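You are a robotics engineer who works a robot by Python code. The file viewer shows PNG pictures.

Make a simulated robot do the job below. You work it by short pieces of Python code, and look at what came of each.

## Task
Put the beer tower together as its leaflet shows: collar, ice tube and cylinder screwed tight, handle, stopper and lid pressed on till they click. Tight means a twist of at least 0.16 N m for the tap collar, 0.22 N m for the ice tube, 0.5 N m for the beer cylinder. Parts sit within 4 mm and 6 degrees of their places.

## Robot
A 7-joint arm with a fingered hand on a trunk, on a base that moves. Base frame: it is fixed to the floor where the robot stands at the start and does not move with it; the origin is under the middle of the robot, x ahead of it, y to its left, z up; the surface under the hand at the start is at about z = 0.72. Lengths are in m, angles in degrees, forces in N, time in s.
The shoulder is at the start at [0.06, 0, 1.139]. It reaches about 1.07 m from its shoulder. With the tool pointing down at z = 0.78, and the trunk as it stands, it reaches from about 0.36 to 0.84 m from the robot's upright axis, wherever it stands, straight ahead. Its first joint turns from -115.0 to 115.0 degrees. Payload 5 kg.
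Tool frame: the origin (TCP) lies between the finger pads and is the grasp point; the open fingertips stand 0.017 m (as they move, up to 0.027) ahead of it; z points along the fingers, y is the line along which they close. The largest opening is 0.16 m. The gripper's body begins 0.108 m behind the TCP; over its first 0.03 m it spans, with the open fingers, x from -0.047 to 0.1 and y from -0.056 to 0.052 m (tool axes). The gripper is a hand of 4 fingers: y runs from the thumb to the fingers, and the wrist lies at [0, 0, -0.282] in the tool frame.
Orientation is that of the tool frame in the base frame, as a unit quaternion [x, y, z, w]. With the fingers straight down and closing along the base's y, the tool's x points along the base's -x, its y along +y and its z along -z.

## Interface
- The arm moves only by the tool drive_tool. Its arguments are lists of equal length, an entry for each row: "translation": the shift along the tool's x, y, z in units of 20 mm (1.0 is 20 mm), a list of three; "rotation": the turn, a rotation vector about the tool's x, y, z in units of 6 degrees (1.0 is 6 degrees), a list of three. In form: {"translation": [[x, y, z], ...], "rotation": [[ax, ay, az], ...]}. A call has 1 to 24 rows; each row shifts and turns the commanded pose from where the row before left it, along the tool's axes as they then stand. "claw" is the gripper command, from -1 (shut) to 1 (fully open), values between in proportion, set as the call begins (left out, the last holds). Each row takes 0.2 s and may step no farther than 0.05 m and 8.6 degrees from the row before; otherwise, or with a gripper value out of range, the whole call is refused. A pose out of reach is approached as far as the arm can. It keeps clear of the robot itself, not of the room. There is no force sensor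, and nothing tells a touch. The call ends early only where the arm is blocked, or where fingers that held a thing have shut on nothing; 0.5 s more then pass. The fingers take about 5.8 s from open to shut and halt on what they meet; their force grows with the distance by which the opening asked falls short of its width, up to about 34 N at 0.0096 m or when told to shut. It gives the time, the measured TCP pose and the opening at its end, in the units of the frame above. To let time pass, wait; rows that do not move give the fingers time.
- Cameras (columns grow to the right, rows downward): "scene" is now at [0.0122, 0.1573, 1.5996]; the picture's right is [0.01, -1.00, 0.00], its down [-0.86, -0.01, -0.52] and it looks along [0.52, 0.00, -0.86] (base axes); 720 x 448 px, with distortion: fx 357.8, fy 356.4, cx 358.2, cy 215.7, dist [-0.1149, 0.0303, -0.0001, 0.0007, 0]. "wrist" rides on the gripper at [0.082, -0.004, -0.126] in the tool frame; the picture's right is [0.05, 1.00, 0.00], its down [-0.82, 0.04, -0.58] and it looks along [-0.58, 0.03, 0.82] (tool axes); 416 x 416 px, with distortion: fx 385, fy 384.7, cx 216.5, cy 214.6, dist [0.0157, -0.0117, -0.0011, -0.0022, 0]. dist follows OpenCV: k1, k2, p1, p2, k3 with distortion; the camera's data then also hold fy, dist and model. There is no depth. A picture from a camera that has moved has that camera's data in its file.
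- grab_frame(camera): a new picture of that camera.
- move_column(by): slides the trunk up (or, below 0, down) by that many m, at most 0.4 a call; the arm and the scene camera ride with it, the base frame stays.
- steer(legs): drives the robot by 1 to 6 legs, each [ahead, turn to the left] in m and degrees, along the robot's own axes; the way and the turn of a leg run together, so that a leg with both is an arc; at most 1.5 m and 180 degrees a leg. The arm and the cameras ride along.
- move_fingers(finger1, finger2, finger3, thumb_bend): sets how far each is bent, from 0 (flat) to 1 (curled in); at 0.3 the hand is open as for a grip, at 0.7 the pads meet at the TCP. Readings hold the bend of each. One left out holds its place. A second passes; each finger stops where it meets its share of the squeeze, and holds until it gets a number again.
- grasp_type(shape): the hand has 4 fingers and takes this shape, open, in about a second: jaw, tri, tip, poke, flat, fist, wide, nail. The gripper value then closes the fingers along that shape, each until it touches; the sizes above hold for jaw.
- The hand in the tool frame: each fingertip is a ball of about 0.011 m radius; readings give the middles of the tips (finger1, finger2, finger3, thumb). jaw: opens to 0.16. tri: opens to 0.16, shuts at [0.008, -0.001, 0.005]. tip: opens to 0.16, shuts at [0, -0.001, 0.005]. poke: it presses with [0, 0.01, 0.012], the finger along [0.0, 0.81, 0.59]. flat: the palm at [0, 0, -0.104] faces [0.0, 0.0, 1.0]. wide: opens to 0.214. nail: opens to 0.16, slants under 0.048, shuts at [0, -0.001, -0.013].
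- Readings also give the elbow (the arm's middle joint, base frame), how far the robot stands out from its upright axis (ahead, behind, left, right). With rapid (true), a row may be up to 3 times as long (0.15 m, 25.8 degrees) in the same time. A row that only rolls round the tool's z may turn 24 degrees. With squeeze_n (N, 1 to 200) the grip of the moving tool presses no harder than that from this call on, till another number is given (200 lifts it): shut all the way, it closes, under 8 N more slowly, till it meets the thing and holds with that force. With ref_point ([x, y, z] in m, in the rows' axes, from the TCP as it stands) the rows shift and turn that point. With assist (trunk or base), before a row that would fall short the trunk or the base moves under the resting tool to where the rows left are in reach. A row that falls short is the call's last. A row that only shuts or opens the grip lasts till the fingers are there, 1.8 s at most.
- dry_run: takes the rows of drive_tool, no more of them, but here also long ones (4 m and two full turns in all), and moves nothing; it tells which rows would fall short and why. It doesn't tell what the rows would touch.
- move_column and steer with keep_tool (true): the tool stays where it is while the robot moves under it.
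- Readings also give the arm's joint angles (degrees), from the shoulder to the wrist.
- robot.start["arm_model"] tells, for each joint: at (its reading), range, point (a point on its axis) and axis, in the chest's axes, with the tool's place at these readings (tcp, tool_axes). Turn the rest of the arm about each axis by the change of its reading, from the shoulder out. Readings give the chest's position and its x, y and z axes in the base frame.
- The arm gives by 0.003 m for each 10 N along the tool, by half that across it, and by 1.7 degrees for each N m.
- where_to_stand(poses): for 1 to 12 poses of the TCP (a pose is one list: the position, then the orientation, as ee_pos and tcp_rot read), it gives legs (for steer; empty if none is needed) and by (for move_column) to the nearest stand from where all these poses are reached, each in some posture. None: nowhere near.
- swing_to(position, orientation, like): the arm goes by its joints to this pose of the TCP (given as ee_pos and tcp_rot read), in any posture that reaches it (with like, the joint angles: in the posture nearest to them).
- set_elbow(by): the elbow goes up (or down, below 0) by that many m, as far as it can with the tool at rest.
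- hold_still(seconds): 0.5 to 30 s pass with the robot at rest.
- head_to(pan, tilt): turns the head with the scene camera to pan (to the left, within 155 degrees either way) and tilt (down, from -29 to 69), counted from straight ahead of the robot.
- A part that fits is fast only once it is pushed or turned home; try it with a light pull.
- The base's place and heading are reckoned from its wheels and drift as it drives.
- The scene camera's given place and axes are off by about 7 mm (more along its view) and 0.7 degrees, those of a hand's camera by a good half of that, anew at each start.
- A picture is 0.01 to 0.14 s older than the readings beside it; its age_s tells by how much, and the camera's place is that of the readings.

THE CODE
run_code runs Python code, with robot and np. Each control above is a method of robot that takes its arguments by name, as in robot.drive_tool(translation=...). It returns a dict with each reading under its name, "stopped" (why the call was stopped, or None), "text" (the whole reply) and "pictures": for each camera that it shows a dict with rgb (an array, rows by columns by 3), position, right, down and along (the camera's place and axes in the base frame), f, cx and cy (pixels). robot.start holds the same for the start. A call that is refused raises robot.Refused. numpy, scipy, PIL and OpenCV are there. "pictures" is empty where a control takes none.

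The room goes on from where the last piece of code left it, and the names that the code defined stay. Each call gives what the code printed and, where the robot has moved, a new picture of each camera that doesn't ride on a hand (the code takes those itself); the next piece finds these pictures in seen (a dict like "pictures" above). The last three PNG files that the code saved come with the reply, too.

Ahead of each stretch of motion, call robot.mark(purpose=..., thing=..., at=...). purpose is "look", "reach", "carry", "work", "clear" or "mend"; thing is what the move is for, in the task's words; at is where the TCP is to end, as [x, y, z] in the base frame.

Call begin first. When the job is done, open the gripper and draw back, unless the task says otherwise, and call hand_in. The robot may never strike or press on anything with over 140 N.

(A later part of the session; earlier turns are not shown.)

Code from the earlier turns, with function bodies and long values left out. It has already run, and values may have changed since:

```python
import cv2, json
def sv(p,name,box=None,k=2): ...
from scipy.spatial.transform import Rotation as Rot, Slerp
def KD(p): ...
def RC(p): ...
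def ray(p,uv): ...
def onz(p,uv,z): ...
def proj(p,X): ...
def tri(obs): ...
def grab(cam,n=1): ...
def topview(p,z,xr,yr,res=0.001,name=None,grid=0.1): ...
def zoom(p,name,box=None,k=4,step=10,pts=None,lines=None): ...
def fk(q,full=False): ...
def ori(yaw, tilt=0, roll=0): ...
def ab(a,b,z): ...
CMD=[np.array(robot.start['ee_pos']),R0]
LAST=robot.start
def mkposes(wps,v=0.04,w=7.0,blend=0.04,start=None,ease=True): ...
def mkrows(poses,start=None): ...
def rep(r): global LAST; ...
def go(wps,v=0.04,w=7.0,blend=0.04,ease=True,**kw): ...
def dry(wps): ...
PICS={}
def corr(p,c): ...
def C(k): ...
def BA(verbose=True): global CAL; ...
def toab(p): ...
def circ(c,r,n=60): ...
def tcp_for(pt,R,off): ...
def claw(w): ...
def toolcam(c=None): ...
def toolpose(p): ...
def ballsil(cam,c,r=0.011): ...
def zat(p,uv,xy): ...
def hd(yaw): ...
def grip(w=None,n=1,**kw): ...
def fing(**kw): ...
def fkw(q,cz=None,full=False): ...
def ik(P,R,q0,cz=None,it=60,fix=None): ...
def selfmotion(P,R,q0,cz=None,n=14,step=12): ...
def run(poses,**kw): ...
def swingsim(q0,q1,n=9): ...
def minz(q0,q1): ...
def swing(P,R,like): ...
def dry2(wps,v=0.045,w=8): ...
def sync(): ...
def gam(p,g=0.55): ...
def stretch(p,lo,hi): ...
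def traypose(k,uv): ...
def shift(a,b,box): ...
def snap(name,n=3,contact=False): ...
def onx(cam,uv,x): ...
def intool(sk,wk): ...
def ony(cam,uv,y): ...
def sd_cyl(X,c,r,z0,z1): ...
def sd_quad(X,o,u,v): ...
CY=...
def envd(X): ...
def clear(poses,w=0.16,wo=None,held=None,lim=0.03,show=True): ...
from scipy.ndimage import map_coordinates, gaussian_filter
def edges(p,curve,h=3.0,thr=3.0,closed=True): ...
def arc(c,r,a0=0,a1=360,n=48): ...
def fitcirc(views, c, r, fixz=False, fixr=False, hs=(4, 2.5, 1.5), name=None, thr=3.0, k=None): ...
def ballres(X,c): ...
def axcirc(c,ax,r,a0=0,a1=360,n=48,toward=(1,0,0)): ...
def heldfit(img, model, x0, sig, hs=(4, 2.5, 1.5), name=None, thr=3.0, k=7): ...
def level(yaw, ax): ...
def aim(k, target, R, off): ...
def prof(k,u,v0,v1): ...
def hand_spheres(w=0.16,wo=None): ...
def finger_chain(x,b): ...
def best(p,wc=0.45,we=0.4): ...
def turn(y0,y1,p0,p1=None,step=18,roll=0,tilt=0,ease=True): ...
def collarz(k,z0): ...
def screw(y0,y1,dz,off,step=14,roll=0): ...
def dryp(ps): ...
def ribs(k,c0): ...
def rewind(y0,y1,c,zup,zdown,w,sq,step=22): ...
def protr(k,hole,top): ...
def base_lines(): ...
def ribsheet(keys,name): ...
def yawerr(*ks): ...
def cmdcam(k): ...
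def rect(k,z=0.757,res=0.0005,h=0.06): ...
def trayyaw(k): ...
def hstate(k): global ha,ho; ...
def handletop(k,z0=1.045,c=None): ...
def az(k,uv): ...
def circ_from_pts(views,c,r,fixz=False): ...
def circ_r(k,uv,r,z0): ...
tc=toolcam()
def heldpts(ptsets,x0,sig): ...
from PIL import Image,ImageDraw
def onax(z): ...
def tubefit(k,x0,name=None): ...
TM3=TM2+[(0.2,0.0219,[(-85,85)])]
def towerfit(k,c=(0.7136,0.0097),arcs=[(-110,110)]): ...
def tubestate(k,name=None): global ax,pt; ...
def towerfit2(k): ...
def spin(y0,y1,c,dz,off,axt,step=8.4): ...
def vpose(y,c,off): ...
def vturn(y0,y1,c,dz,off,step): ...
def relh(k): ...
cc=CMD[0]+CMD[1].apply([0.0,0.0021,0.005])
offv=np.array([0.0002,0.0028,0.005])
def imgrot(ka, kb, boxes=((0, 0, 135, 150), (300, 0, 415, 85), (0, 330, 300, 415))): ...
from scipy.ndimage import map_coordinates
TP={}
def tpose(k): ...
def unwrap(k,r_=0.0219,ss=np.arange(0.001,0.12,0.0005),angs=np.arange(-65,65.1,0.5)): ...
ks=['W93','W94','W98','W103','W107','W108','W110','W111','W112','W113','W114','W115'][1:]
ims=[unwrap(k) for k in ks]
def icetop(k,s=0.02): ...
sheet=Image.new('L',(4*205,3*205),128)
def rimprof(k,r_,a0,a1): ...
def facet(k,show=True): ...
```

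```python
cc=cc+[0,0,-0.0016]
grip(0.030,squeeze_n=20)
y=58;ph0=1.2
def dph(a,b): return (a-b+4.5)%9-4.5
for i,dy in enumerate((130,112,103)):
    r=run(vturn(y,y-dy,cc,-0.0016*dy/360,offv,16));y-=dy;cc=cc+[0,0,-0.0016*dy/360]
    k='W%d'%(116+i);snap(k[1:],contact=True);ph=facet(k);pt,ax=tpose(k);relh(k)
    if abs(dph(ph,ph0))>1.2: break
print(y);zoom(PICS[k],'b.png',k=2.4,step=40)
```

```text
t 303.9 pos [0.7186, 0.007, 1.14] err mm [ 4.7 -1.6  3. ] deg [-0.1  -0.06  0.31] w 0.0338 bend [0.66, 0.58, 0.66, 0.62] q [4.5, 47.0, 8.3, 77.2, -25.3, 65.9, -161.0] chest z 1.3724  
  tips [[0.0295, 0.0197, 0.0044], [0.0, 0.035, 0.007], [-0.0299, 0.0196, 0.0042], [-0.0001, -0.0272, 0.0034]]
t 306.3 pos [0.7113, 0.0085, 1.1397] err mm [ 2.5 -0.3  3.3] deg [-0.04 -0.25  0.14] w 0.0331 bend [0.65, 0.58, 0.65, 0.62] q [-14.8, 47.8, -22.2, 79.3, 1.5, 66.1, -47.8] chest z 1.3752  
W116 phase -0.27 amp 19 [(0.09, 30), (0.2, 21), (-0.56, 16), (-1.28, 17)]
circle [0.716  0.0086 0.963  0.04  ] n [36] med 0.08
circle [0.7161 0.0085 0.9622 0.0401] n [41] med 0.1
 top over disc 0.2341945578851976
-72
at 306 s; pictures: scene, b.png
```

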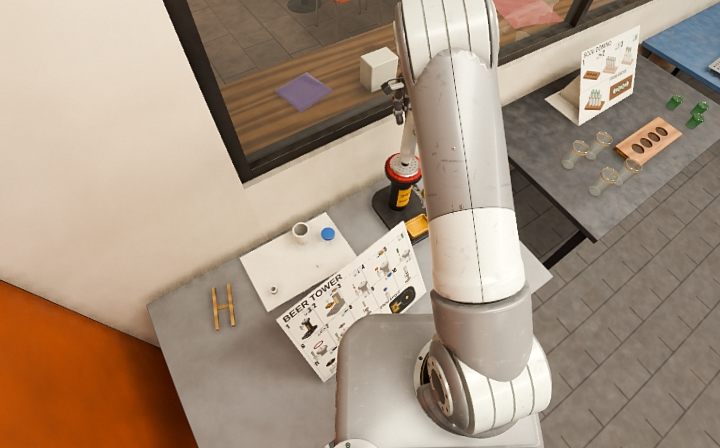

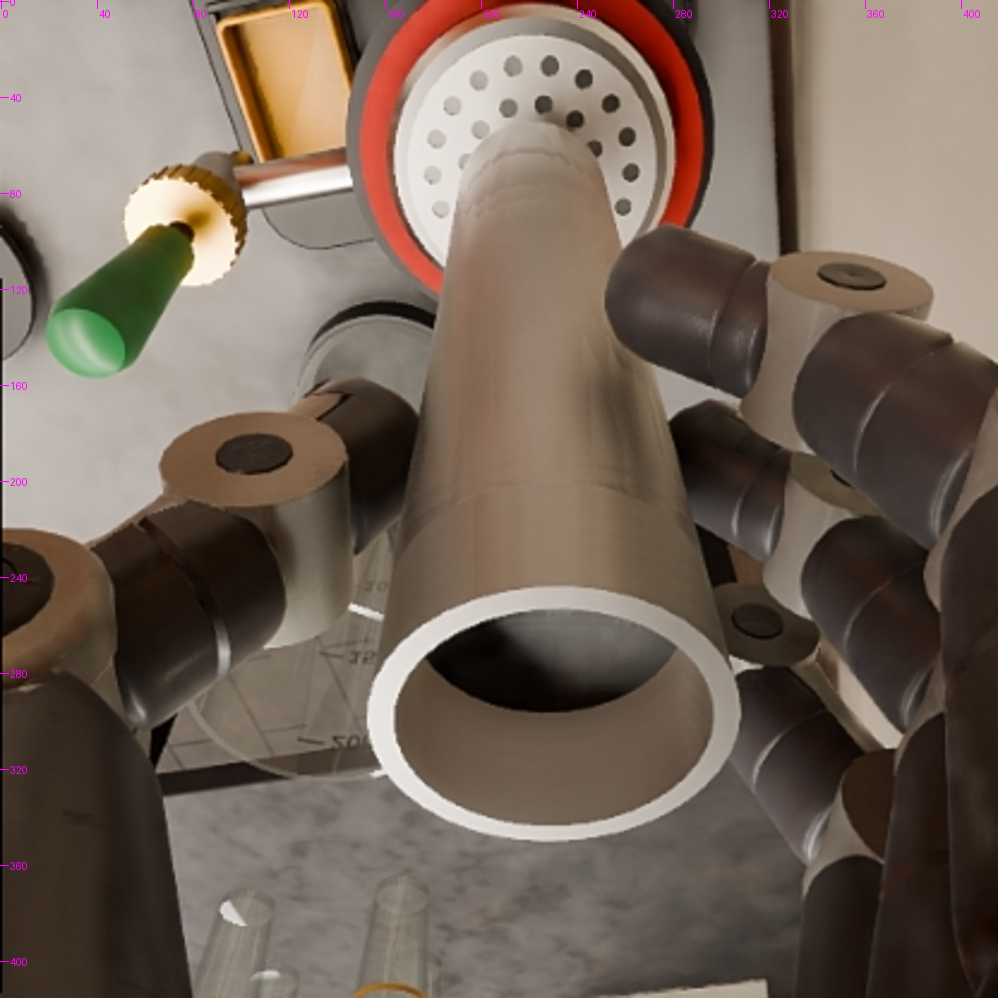

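```python
def step_turn(dy,k,pitch=0.0016,st=16):
    global y,cc,pt,ax
    r=run(vturn(y,y-dy,cc,-pitch*dy/360,offv,st));y-=dy;cc=cc+[0,0,-pitch*dy/360]
    snap(k[1:],contact=True);ph=facet(k);pt,ax=tpose(k);print(pt,np.degrees(ax[:2]));return ph
step_turn(13.5,'W117',st=7);yawerr('W115','W116','W117')
```

```text
t 307.1 pos [0.7104, 0.0085, 1.1391] err mm [ 1.7 -1.   2.7] deg [-0.07 -0.41 -0.2 ] w 0.0331 bend [0.65, 0.58, 0.65, 0.62] q [-16.8, 48.3, -25.3, 79.4, 4.2, 66.7, -35.7] chest z 1.3752  
W117 phase -0.19 amp 25 [(0.32, 34), (-0.32, 23), (-0.54, 20), (-0.46, 26)]
[ 0.0007  0.0045 -0.0557] [ 0.191  -0.4015]
W115 [-0.02 -0.2   0.78] [4.5, 46.8, 8.4, 77.5, -25.4, 65.7, -161.1]
W116 [ 0.   -0.36  0.29] [-14.8, 47.8, -22.2, 79.3, 1.5, 66.1, -47.8]
W117 [-0.07 -0.46 -0.09] [-16.8, 48.3, -25.3, 79.4, 4.2, 66.7, -35.7]
at 307 s; pictures: scene
```

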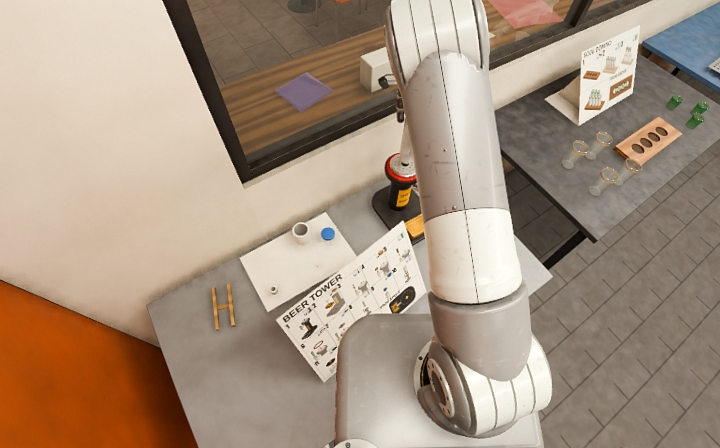

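```python
ph0=-0.2
def handle_uv(k):
    im=PICS[k]['rgb'].astype(float);m=np.clip(im[...,1]-np.maximum(im[...,0],im[...,2])-15,0,30);mm=np.zeros_like(m);mm[160:205,415:455]=m[160:205,415:455]
    v,u=np.mgrid[:448,:720];return np.round([(mm*u).sum()/max(mm.sum(),1),(mm*v).sum()/max(mm.sum(),1),mm.sum()],2)
print(handle_uv('S103'),handle_uv('S112'),handle_uv('S115'))
for i,dy in enumerate((103,103)):
    k='W%d'%(118+i);ph=step_turn(dy,k);relh(k);print(handle_uv('S'+k[1:]));yawerr(k)
    if abs(dph(ph,ph0))>1.2: break
print(y);zoom(PICS[k],'b.png',k=2.4,step=40,lines=[proj(C(k),arc([0.6125,-0.0535,1.046],0.012))])
```

```text
[ 432.22  178.87 2878.  ] [ 432.14  179.13 2959.  ] [ 432.35  178.8  2902.  ]
t 309.2 pos [0.7143, 0.0115, 1.1411] err mm [ 2.6 -1.2  5.2] deg [-0.16 -0.56 -0.1 ] w 0.0331 bend [0.65, 0.59, 0.65, 0.62] q [-31.0, 57.6, -51.1, 78.5, 24.7, 76.9, 51.0] chest z 1.3749  
W118 phase -1.13 amp 24 [(-0.55, 23), (-0.58, 21), (-0.87, 23), (-1.94, 39)]
[ 0.0016  0.0039 -0.0558] [-0.303  -0.0176]
circle [0.7146 0.0083 0.963  0.0401] n [33] med 0.1
circle [0.7145 0.0083 0.9627 0.0401] n [38] med 0.08
 top over disc 0.2340769864092912
[0. 0. 0.]
W118 [-0.03 -0.4   0.06] [-31.0, 57.6, -51.1, 78.5, 24.7, 76.9, 51.0]
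t 311.2 pos [0.7174, 0.0096, 1.1398] err mm [3.3 0.6 4.3] deg [-0.25 -0.45 -0.01] w 0.0331 bend [0.65, 0.59, 0.65, 0.62] q [-38.3, 71.6, -73.4, 77.8, 40.3, 93.3, 138.9] chest z 1.3733  
W119 phase -2.41 amp 21 [(-2.43, 27), (-1.68, 23), (-3.05, 23), (-2.49, 15)]
[ 0.0015  0.0028 -0.0559] [0.164  0.4623]
circle [0.7144 0.0094 0.963  0.0401] n [36] med 0.09
circle [0.7144 0.0095 0.9628 0.0401] n [42] med 0.13
 top over disc 0.23315730267303603
[ 432.1  179.4 3211. ]
W119 [-0.06 -0.4   0.14] [-38.3, 71.6, -73.4, 77.8, 40.3, 93.3, 138.9]
-291.5
at 311 s; pictures: scene, b.png
```

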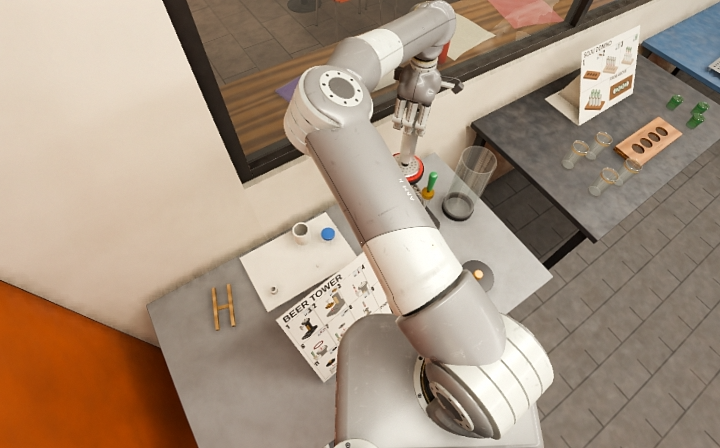

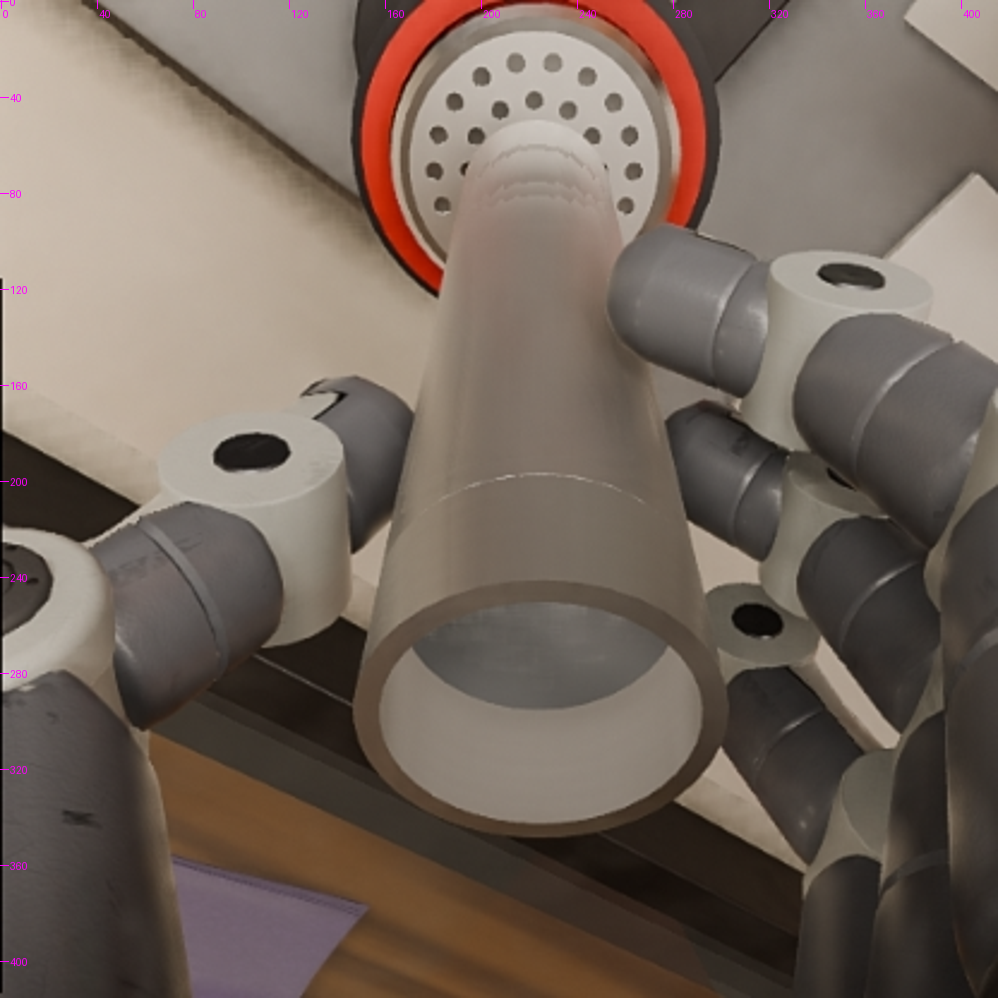

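```python
if dryp(vturn(y,y-40.5,cc,0,offv,14)):
    ph=step_turn(40.5,'W120',pitch=0.0012,st=14);relh('W120');print(handle_uv('S120'));yawerr('W120')
```

```text
5 every row is in reach
t 312.9 pos [0.7136, 0.0077, 1.1384] err mm [0.7 0.2 3.1] deg [-0.06 -0.25  0.13] w 0.0331 bend [0.65, 0.59, 0.65, 0.62] q [-40.0, 80.4, -84.8, 78.1, 46.6, 104.9, 171.3] chest z 1.3732  
W120 phase 2.47 amp 14 [(0.83, 15), (3.38, 21), (2.99, 17), (2.08, 17)]
[ 0.0002  0.0028 -0.0564] [0.3418 0.092 ]
circle [0.7147 0.0096 0.963  0.04  ] n [36] med 0.11
circle [0.7149 0.0097 0.9622 0.0401] n [43] med 0.1
 top over disc 0.232691020927126
[ 432.04  179.26 3106.  ]
W120 [-0.11 -0.32  0.25] [-40.0, 80.4, -84.8, 78.1, 46.6, 104.9, 171.3]
at 313 s; pictures: scene
```

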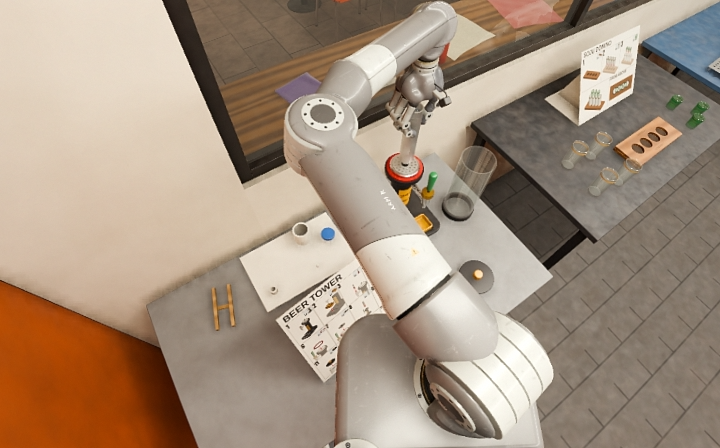

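```python
offv=np.array([0.0,0.0052,0.005])
ps=vturn(y,58,cc,0,offv,22)
if dryp(ps):
    grip(0.068);snap('121');print(imgrot('W120','W121'));facet('W121')
    r=run(ps);y=58;snap('122')
    pt,ax=tpose('W122');print(pt,ax);relh('W122');facet('W122');print(handle_uv('S122'))
    zoom(PICS['W122'],'b.png',k=2.4,step=40)
```

```text
20 every row is in reach
t 314.2 pos [0.7149, 0.0067, 1.1384] err mm [ 2.  -0.8  3.1] deg [-0.06 -0.25  0.13] w 0.0674 bend [0.53, 0.53, 0.54, 0.53] q [-40.0, 80.5, -84.7, 78.2, 46.7, 104.9, 171.3] chest z 1.3732  
  tips [[0.0295, 0.0437, 0.006], [0.0002, 0.0449, 0.0072], [-0.0297, 0.0449, 0.0059], [0.0, -0.0462, 0.0038]]
(0.009, array([-0.54,  0.93]), 0.712)
W121 phase 1.81 amp 12 [(4.34, 6), (3.03, 12), (1.34, 28), (1.31, 17)]
t 318.8 pos [0.7187, 0.0062, 1.1378] err mm [ 2.8 -0.9  2.5] deg [ 0.11 -0.2   0.31] w 0.0675 bend [0.53, 0.53, 0.53, 0.53] q [1.9, 47.1, 3.9, 77.2, -21.1, 65.2, -163.4] chest z 1.3729  
[-0.0003  0.0054 -0.0578] [0.0059 0.0027 1.    ]
circle [0.7146 0.0094 0.963  0.04  ] n [36] med 0.14
circle [0.7148 0.0095 0.9623 0.0401] n [43] med 0.1
 top over disc 0.23301887210848415
W122 phase -3.47 amp 21 [(-2.95, 18), (-3.8, 35), (-3.56, 26), (-2.8, 7)]
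[ 432.28  178.98 2882.  ]
at 319 s; pictures: scene, b.png
```

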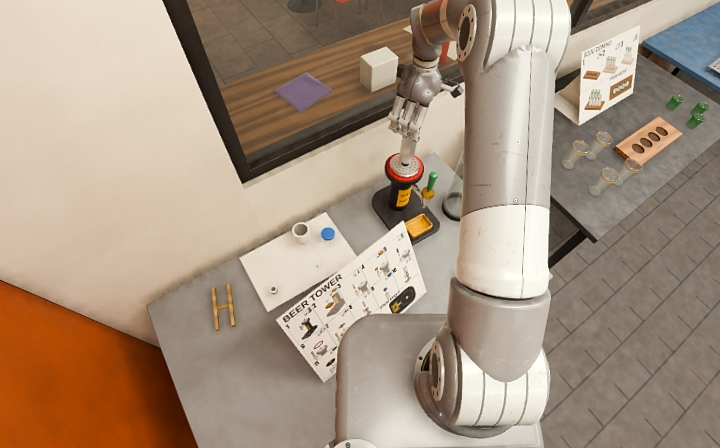

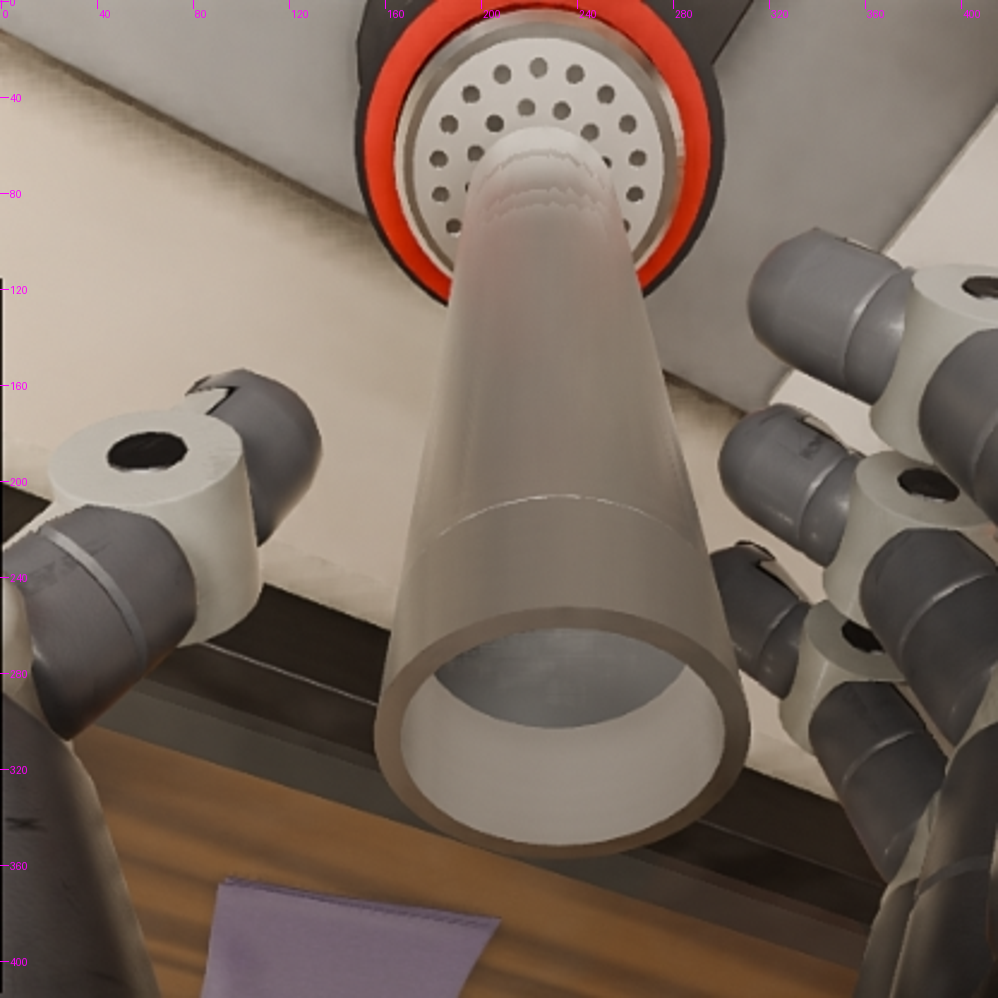

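```python
grip(0,squeeze_n=30)
snap('123',contact=True);facet('W123');print(tpose('W123'),handle_uv('S123'))
ph=step_turn(13.5,'W124',pitch=0.001,st=5);print(handle_uv('S124'));yawerr('W122','W123','W124');print(LAST['fingertips'])
zoom(PICS['W124'],'b.png',k=2.4,step=40)
```

```text
t 322.2 pos [0.7201, 0.0041, 1.1387] err mm [ 4.2 -3.   3.4] deg [ 0.16 -0.04  0.05] w 0.0194 bend [0.74, 0.57, 0.73, 0.64] q [2.0, 47.4, 3.9, 76.7, -21.1, 65.5, -163.5] chest z 1.3717  
  tips [[0.0293, -0.0014, 0.0015], [0.0005, 0.0367, 0.0056], [-0.0302, 0.0022, 0.0026], [-0.0005, -0.0229, 0.0029]]
W123 phase -4.35 amp 20 [(4.33, 27), (-4.48, 23), (-3.93, 27), (-4.22, 6)]
(array([ 0.0002,  0.0077, -0.0585]), array([ 0.0061, -0.0001,  1.    ])) [ 432.18  179.1  2973.  ]
t 323.5 pos [0.7186, 0.0046, 1.1375] err mm [ 3.5 -1.6  2.2] deg [0.17 0.19 1.04] w 0.0191 bend [0.74, 0.57, 0.73, 0.64] q [0.5, 47.2, 1.4, 76.9, -18.9, 65.6, -152.2] chest z 1.3717  
W124 phase 4.1 amp 29 [(3.58, 34), (3.92, 40), (-4.24, 22), (4.46, 27)]
[ 0.0003  0.0085 -0.0584] [ 0.255 -0.342]
[ 431.9   179.28 2979.  ]
W122 [ 0.12 -0.17  0.46] [1.9, 47.1, 3.9, 77.2, -21.1, 65.2, -163.4]
W123 [ 0.18 -0.04  0.27] [2.0, 47.4, 3.9, 76.7, -21.1, 65.5, -163.5]
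W124 [0.18 0.06 1.06] [0.5, 47.2, 1.4, 76.9, -18.9, 65.6, -152.2]
[[0.0302, -0.0015, 0.0031], [0.0005, 0.0367, 0.0056], [-0.0305, 0.0027, 0.0043], [-0.0005, -0.0229, 0.0029]]
at 323 s; pictures: scene, b.png
```

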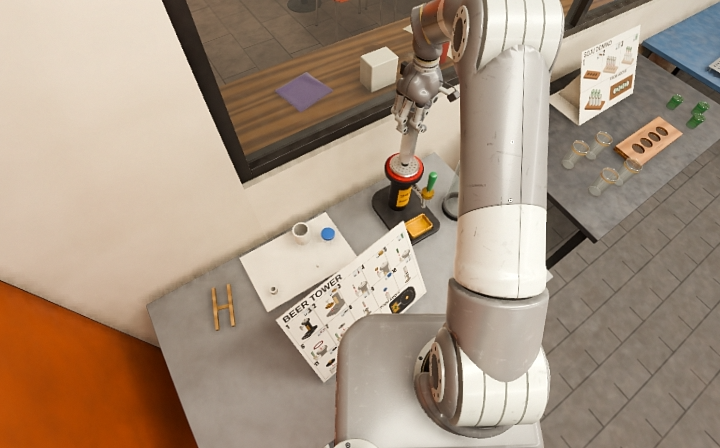

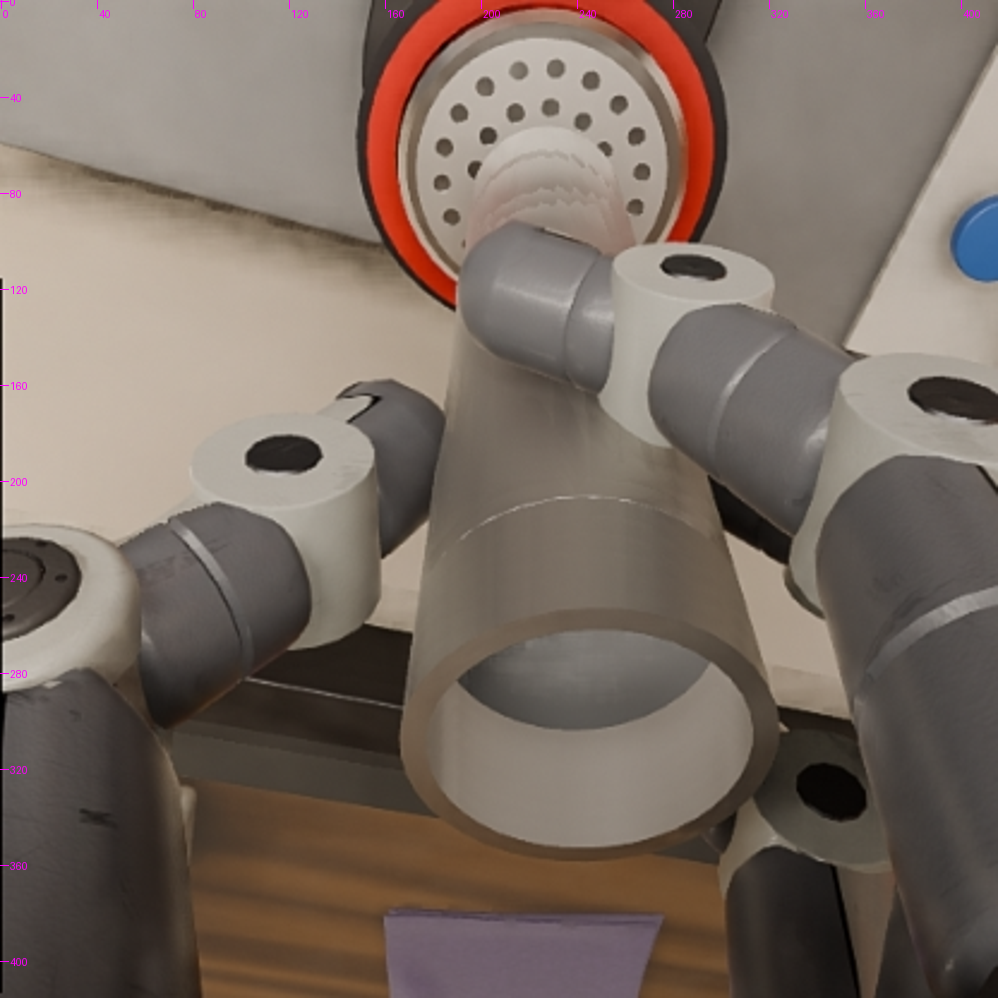

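```python
robot.mark(purpose='clear',thing='ice tube',at=[0.713,0.01,1.24])
grip(0.075);snap('125');print(imgrot('W124','W125'));facet('W125');yawerr('W124','W125');print(handle_uv('S125'))
pt,ax=tpose('W125');relh('W125');_=towerfit2('W125');P,R=toolpose(PICS['W125']);print(P+R.apply(pt),R.apply(ax))
zoom(PICS['W125'],'b.png',k=2.4,step=40,lines=[proj(C('W125'),arc([0.579,0.2561,0.7504],0.0239))])
print(shift(PICS['S103'],PICS['S125'],(372,190,440,240)),shift(PICS['S103'],PICS['S125'],(240,220,350,300)))
```

```text
t 325.3 pos [0.7177, 0.0056, 1.1387] err mm [ 2.6 -0.6  3.4] deg [ 0.04 -0.11  0.17] w 0.0758 bend [0.51, 0.5, 0.51, 0.51] q [0.3, 46.9, 1.2, 77.3, -18.8, 65.3, -151.5] chest z 1.3728  
  tips [[0.0298, 0.0482, 0.0062], [-0.0006, 0.0514, 0.0058], [-0.0297, 0.0485, 0.0057], [0.0, -0.05, 0.0041]]
(-0.364, array([-0.99, -0.06]), 0.59)
W125 phase 3.42 amp 21 [(4.31, 37), (3.53, 23), (2.16, 26), (3.2, 16)]
W124 [0.18 0.06 1.06] [0.5, 47.2, 1.4, 76.9, -18.9, 65.6, -152.2]
W125 [ 0.14 -0.08  0.34] [0.3, 46.9, 1.2, 77.3, -18.8, 65.3, -151.5]
[ 432.21  178.93 2952.  ]
circle [0.7146 0.0093 0.963  0.04  ] n [36] med 0.08
circle [0.7146 0.0094 0.9627 0.0401] n [42] med 0.13
 top over disc 0.23293699393414613
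circle [0.7146 0.0093 0.963  0.04  ] n [36] med 0.08
circle [0.7141 0.0097 0.961  0.0438] n [33] med 0.1
circle [0.714  0.0097 0.945  0.0619] n [12] med 0.1
[0.7139 0.0094 1.1956] [-0.0028 -0.0015 -1.    ]
(array([-0.04,  0.02], dtype=float32), 0.999) (array([ 0.06, -0.06], dtype=float32), 0.998)
at 325 s; pictures: scene, b.png
```

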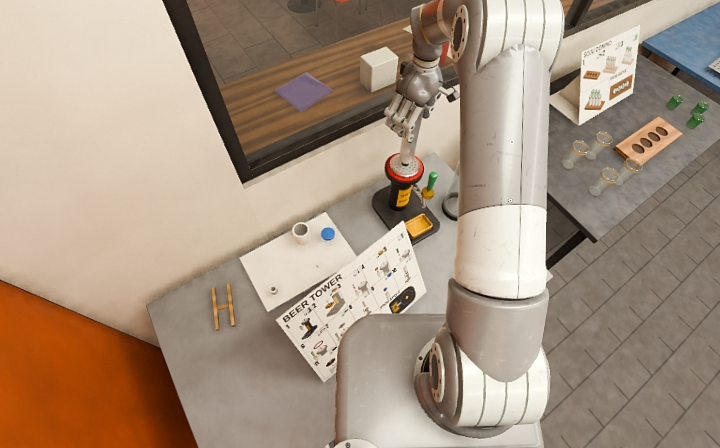

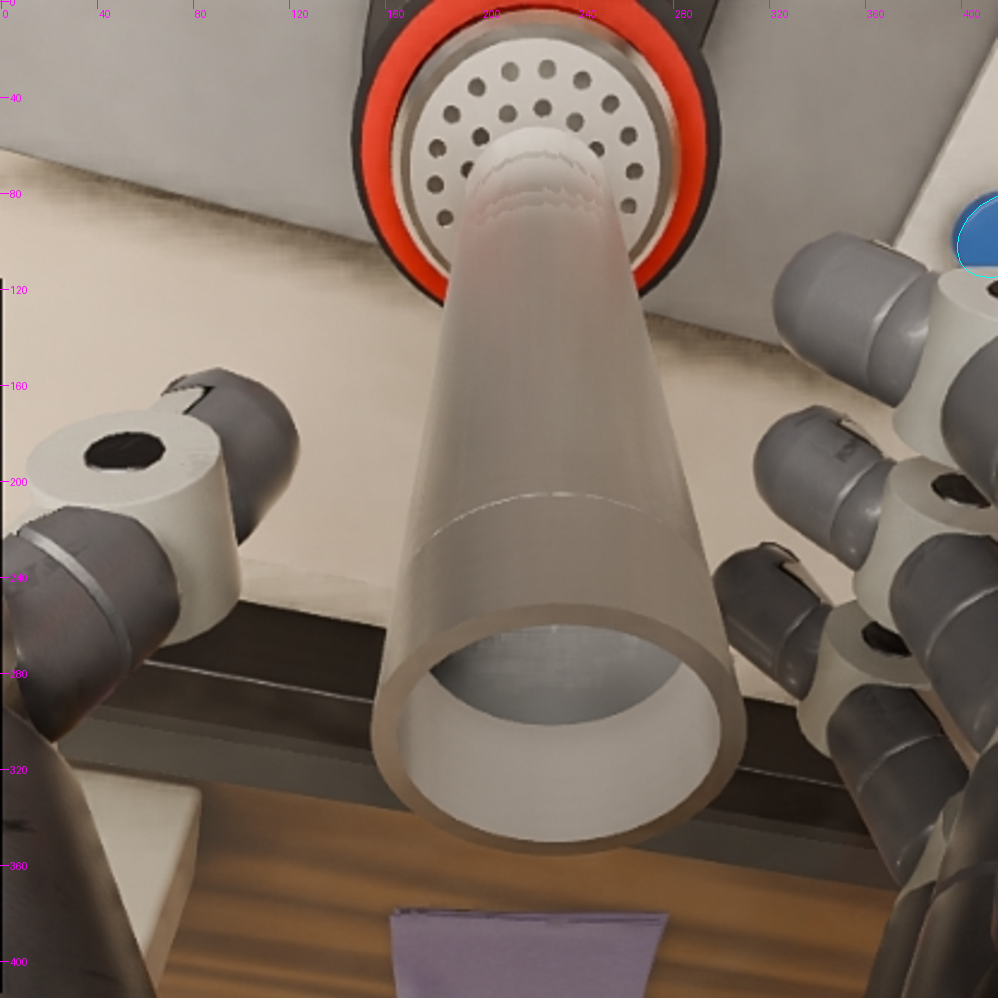

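```python
def camrot(ka,kb,boxes):
    pa=[];pb=[]
    for b in boxes:
        g=lambda k:cv2.cvtColor(PICS[k]['rgb'],cv2.COLOR_RGB2GRAY).astype(np.float32)
        s=shift(PICS[ka],PICS[kb],b);print(b,s)
camrot('W124','W125',[(0,45,40,85),(110,80,150,110),(145,365,180,400),(260,365,295,400),(55,315,100,350),(190,20,270,50)])
print(proj(tc,np.array([[-0.3,0,0.3]])),proj(tc,Rot.from_euler('z',0.8,degrees=True).apply(np.array([[-0.3,0,0.3]]))))
for k in PICS:
    if k[0]=='W':
        c=C(k);X=np.array([0.579,0.2561,0.745]);d=X-c['position'];
        if d@c['along']>0.6*np.linalg.norm(d):
            uv=np.ravel(proj(c,X[None]))
            if 10<uv[0]<406 and 10<uv[1]<406: print(k,np.round(uv),round(np.linalg.norm(d),2),'elev',round(np.degrees(np.arcsin(-d[2]/np.linalg.norm(d)))),end=' | ')
```

```text
(0, 45, 40, 85) (array([2.5 , 2.67], dtype=float32), 0.968)
(110, 80, 150, 110) (array([-0.8 ,  0.63], dtype=float32), 0.978)
(145, 365, 180, 400) (array([ 2.36, -0.27], dtype=float32), 0.927)
(260, 365, 295, 400) (array([ 2.22, -0.68], dtype=float32), 0.955)
(55, 315, 100, 350) None
(190, 20, 270, 50) (array([-3.45,  0.15], dtype=float32), 0.938)
[206.4961 256.0933] [203.6832 255.9634]
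W0 [305.  11.] 0.46 elev 76 | W1 [139. 173.] 0.52 elev 58 | W26 [139. 211.] 0.22 elev 73 | W27 [106. 299.] 0.17 elev 65 | W28 [105. 302.] 0.17 elev 65 | W29 [103. 301.] 0.17 elev 65 | W30 [134. 225.] 0.22 elev 76 | W35 [362. 242.] 0.55 elev 46 | W36 [377. 267.] 0.52 elev 42 | W38 [241. 304.] 0.53 elev 41 | W40 [350. 281.] 0.52 elev 42 | W42 [282. 302.] 0.52 elev 41 | W43 [357. 282.] 0.52 elev 41 | W46 [383. 271.] 0.51 elev 42 | W57 [121. 224.] 0.3 elev 51 | W58 [ 95. 298.] 0.25 elev 40 | W59 [ 95. 298.] 0.25 elev 40 | W60 [109. 246.] 0.28 elev 48 | W103 [354. 126.] 0.65 elev 58 | W104 [357. 129.] 0.64 elev 57 | W105 [359. 132.] 0.63 elev 57 | W106 [362. 132.] 0.63 elev 57 | W107 [360. 132.] 0.63 elev 57 | W109 [278. 194.] 0.64 elev 55 | W112 [380. 136.] 0.62 elev 58 | W113 [351. 163.] 0.63 elev 57 | W114 [350. 165.] 0.63 elev 57 | W115 [381. 138.] 0.62 elev 57 | W118 [ 61. 142.] 0.62 elev 58 | W119 [357. 161.] 0.63 elev 57 | W122 [384. 138.] 0.62 elev 57 | W123 [385. 137.] 0.62 elev 57 |
at 325 s; pictures: none, as the robot has not moved
```

```python
for k,nm in (('W58','a.png'),('W27','b.png')):
    c=C(k);uv=np.ravel(proj(c,np.array([[0.579,0.2561,0.742]])));L=[proj(c,arc([0.579,0.2561,z],r_)) for z,r_ in ((0.7504,0.0239),(0.7404,0.0239),(0.728,0.0185))]
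    zoom(PICS[k],nm,box=(max(uv[0]-80,0),uv[1]-80,uv[0]+80,uv[1]+80),k=6,step=20,lines=L)
```

```text
at 325 s; pictures: a.png, b.png
```

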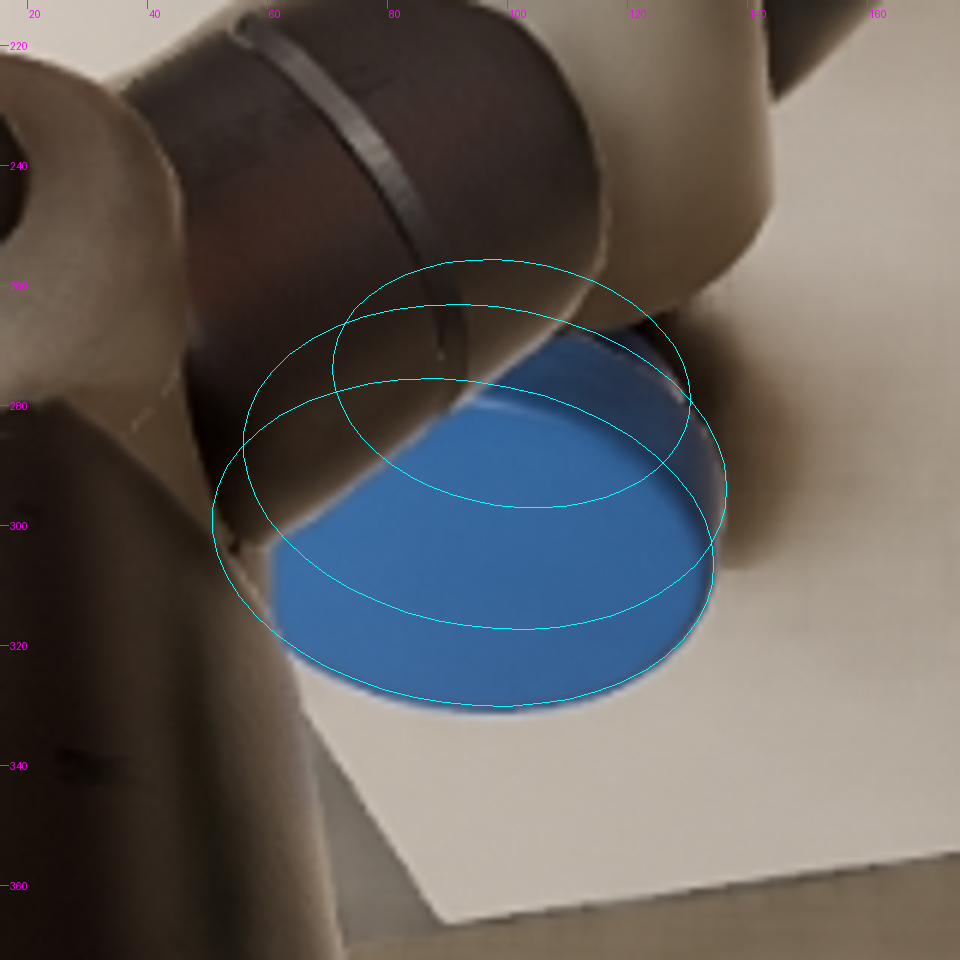

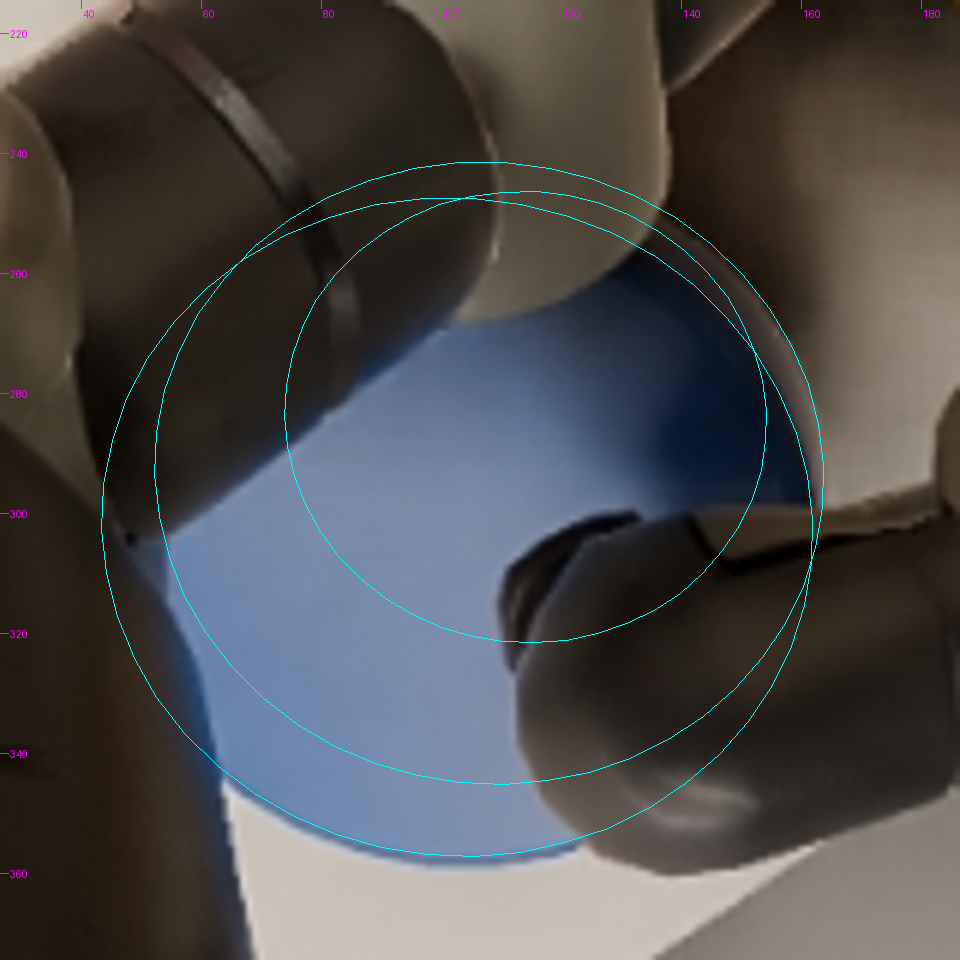

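```python
CMD[0]=CMD[0]+[0.0026,-0.0007,0.0032]
AX=np.array([0.714,0.0096]);CY['tube']=(AX,0.022,0.97,1.196)
ST=np.array([0.579,0.2561]);RS=ori(85,0,1.7)
p=CMD[0].copy()
wps=[([AX[0],AX[1],1.245],ori(47)),([0.65,0.13,1.235],ori(58)),([ST[0],ST[1]-0.005,1.02],ori(80,0,1)),([ST[0],ST[1],0.815],RS)]
ok=dry2(wps);ps=mkposes(wps,0.04,7,0.04);d=clear(ps,0.075);print(len(ps))
d2=clear([(np.r_[ST,z],RS) for z in (0.79,0.77,0.752)],0.072)
if ok and min(d.values())>0.004:
    robot.mark(purpose='reach',thing='stopper',at=[ST[0],ST[1],0.752])
    r=run(ps);snap('126')
    zoom(PICS['W126'],'b.png',k=2.4,step=40,lines=[proj(C('W126'),arc([0.579,0.2561,0.7515],0.024))])
```

```text
16 rows: every row is in reach
fingertips at the last pose, as now bent (base frame): [[0.528, 0.23, 0.809], [0.528, 0.26, 0.809], [0.533, 0.29, 0.809], [0.628, 0.252, 0.808]]
clear: {'tube': (11, 0, [0, 48, 6])}
20
clear: {'table': (12, 2, [0, -49, 4]), 'holder': (25, 1, [-30, 47, 6]), 'stopper': (12, 2, [0, -49, 4])}
t 329.8 pos [0.5776, 0.2546, 0.8129] err mm [-1.4 -1.5 -2.1] deg [-0.24 -0.07  0.06] w 0.0748 bend [0.51, 0.51, 0.51, 0.51] q [-20.4, 75.2, 7.6, 80.5, -23.0, 31.1, -146.9] chest z 1.3728
at 330 s; pictures: scene, b.png
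```

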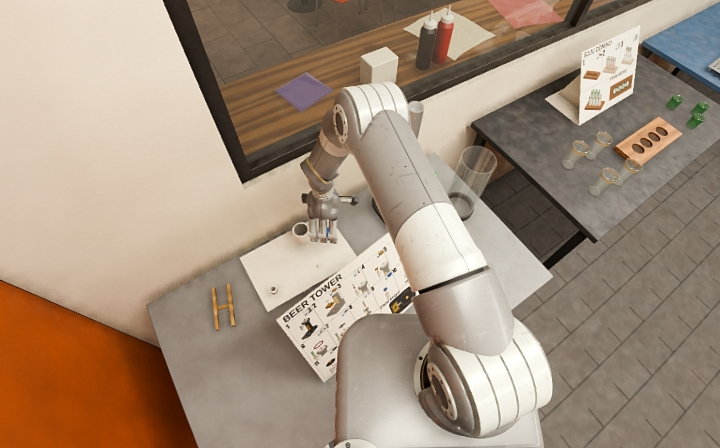

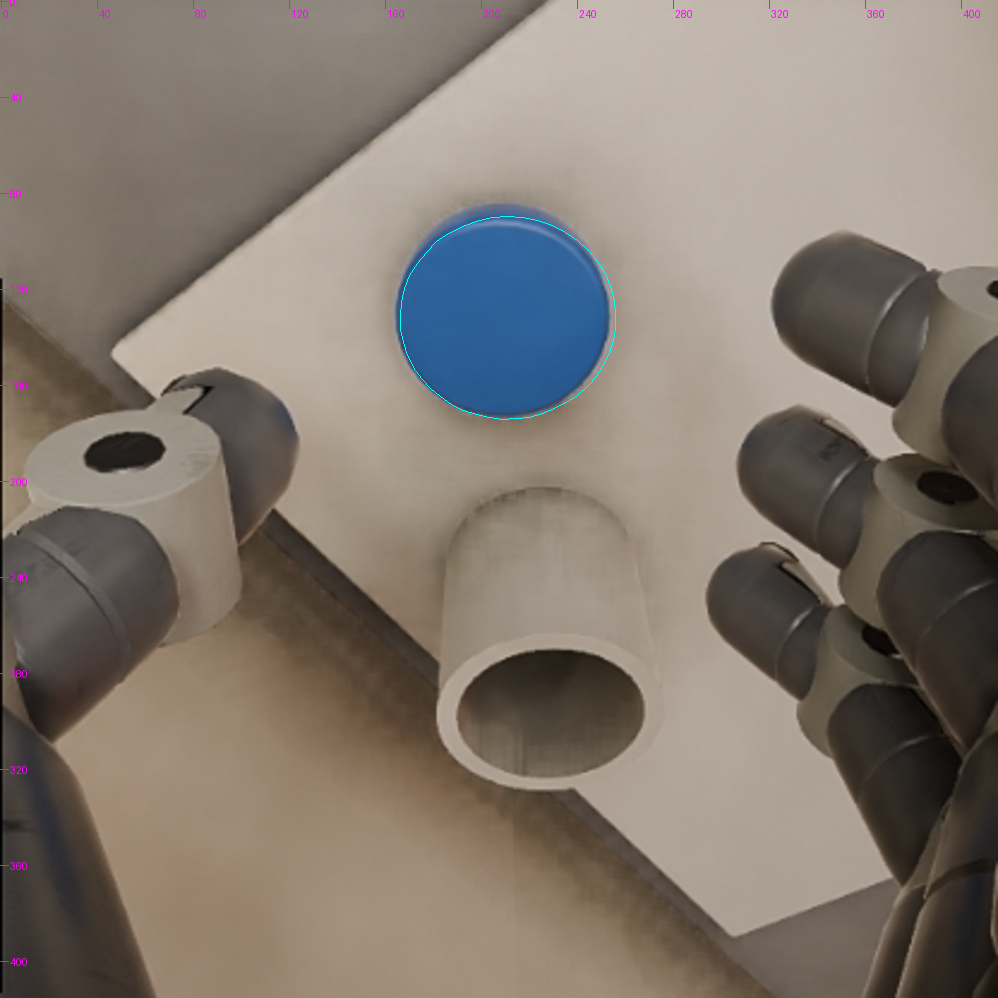

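```python
a=fitcirc([('W126',[(85,275)])],np.array([0.580,0.256,0.7505]),0.0239,fixz=True,hs=(3,2,1.5))
RS=ori(85,0,2.3)
e=aim('W126',np.r_[a[:2],0.7455],RS,[0,0.0,0.005])
r=run([(e+[0,0,0.045],RS),(e+[0,0,0.022],RS),(e+[0,0,0.006],RS),(e,RS)],claw=claw(0.064))
snap('127')
a=fitcirc([('W127',[(85,275)])],a[:3],0.0239,fixz=True,hs=(4,3,2,1.5))
a2=fitcirc([('W126',[(85,275)]),('W127',[(85,275)])],a[:3],0.0239,hs=(3,2,1.5),name='a.png')
a3=fitcirc([('W127',[(-75,75)])],a2[:3]-[0,0,0.009],a2[3],fixr=True,hs=(3,2,1.5),name='c.png')
P,R=toolpose(PICS['W127']);print(R.inv().apply(a2[:3]-P),R.inv().apply(a3[:3]-P))
zoom(PICS['W127'],'b.png',k=2.4,step=40)
```

```text
circle [0.5802 0.2562 0.7505 0.0238] n [31] med 0.07
t 331.7 pos [0.5812, 0.2571, 0.7513] err mm [-0.   0.  -0.1] deg [-0.27 -0.18  0.06] w 0.0637 bend [0.54, 0.54, 0.54, 0.54] q [-20.3, 84.7, 8.1, 70.8, -24.1, 31.8, -147.5] chest z 1.3728  
circle [0.5791 0.2566 0.7505 0.0239] n [31] med 0.12
circle [0.5791 0.2551 0.7528 0.0235] n [13, 31] med 0.17
circle [0.5789 0.2573 0.7387 0.0235] n [22] med 0.17
[ 0.0022  0.0016 -0.0016] [0.0001 0.0015 0.0126]
at 332 s; pictures: scene, a.png, c.png, b.png
```

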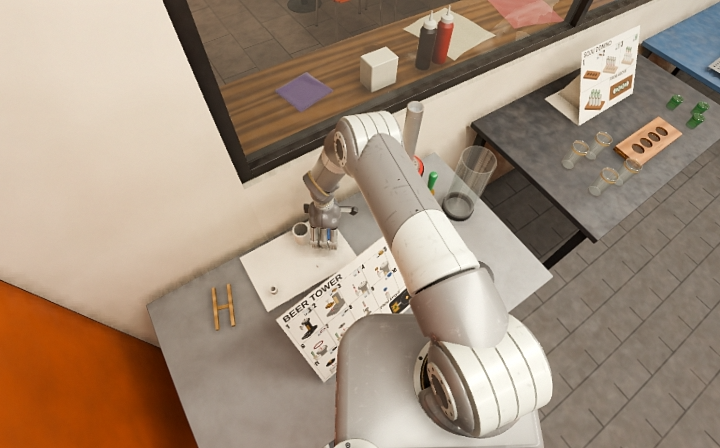

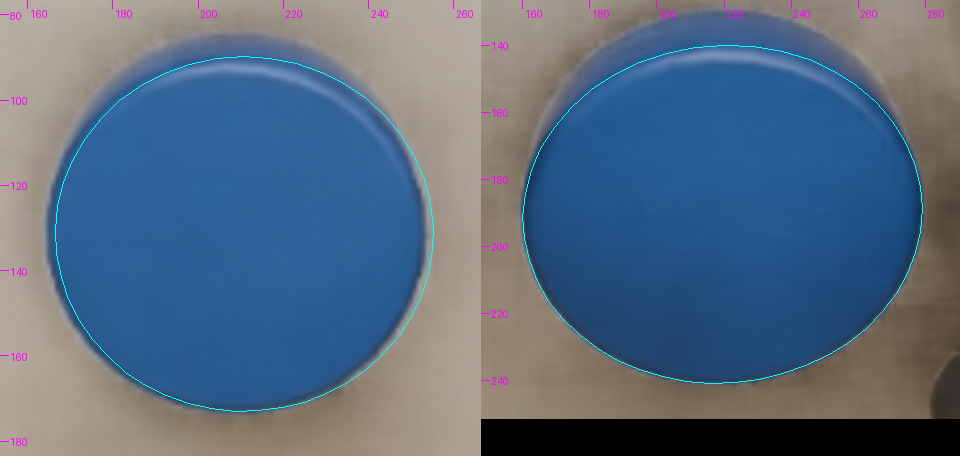

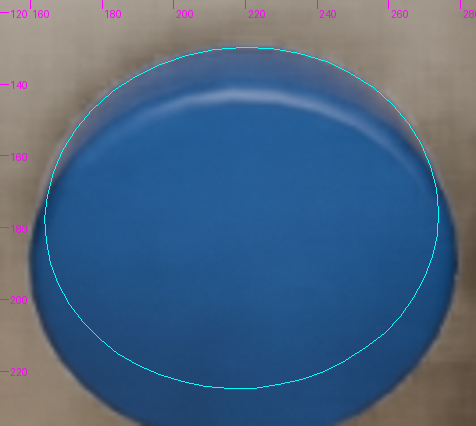

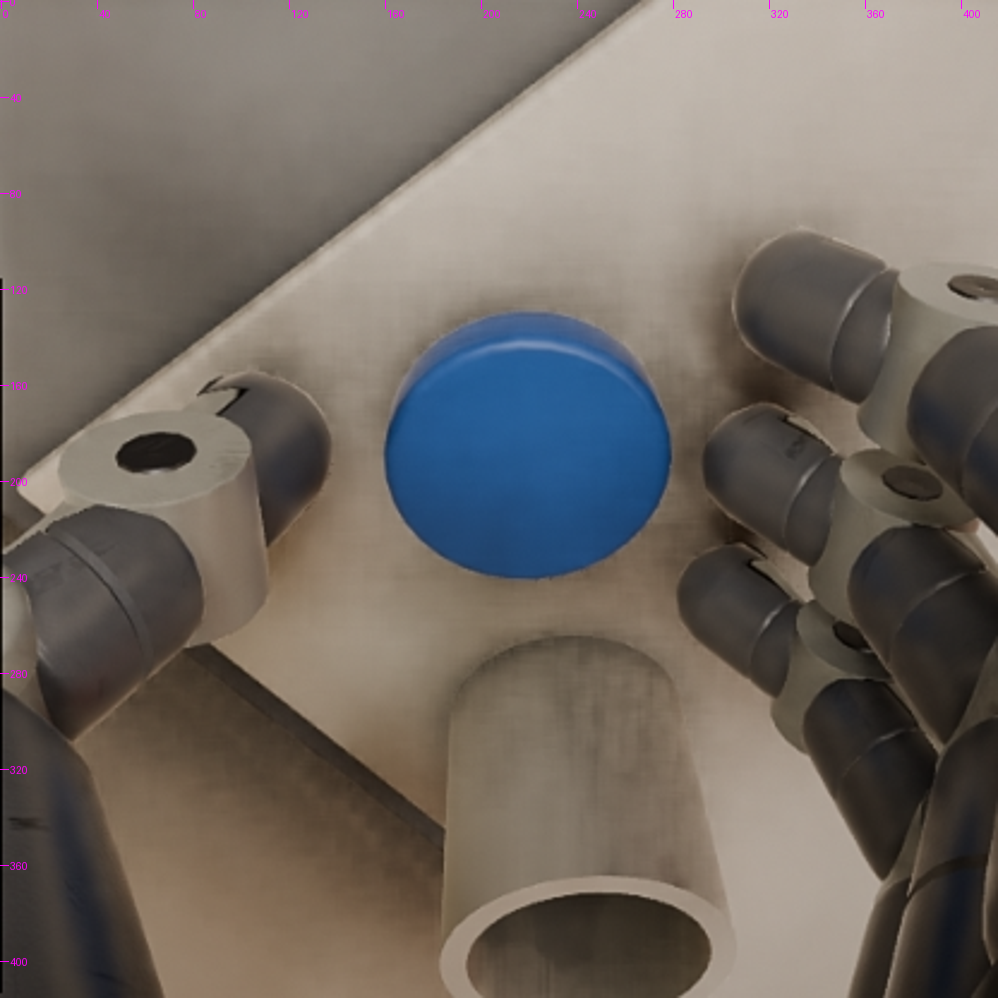

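```python
e=CMD[0]+RS.apply([0.0007,0.0012,0])
r=run([(e,RS)],claw=claw(0.040),squeeze_n=10)
r=grip(0.040)
robot.mark(purpose='carry',thing='stopper',at=[AX[0],AX[1],1.205])
r=run([(e+[0,0,d],RS) for d in (0.004,0.014,0.03)])
snap('128')
STM=[(0,0.024,[(115,245),(-55,55)]),(0.009,0.024,[(-60,60)])]
pt,ax=heldfit(PICS['W128'],STM,[0,0.001,0.001,0,-0.04],[.01,.01,.003,.1,.1],name='a.png')
zoom(PICS['W128'],'b.png',k=2.4,step=40)
```

```text
t 332.4 pos [0.5791, 0.2544, 0.7501] err mm [-0.8 -2.1 -1.3] deg [-0.27 -0.18  0.06] w 0.052 bend [0.57, 0.57, 0.57, 0.57] q [-20.3, 84.7, 8.1, 71.1, -24.1, 31.6, -147.4] chest z 1.3728  
t 333.3 pos [0.5793, 0.2544, 0.7501] err mm [-0.6 -2.1 -1.3] deg [-0.27 -0.18  0.06] w 0.0414 bend [0.62, 0.58, 0.62, 0.6] q [-20.3, 84.7, 8.1, 71.0, -24.1, 31.6, -147.4] chest z 1.3728  
  tips [[0.0302, 0.028, 0.0052], [-0.0001, 0.0337, 0.0072], [-0.0299, 0.0281, 0.0043], [-0.0004, -0.0317, 0.0035]]
t 334.4 pos [0.5787, 0.2555, 0.7816] err mm [-1.2 -1.   0.2] deg [-0.11 -0.19  0.06] w 0.0419 bend [0.61, 0.58, 0.61, 0.59] q [-20.0, 80.1, 8.3, 75.8, -24.3, 31.4, -146.7] chest z 1.3728  
held [ 0.0001  0.0017 -0.0006] lean [ 1.6742 -3.3536] [(38, -0.08, 0.31), (20, 0.16, 0.29)]
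at 334 s; pictures: scene, a.png, b.png
```

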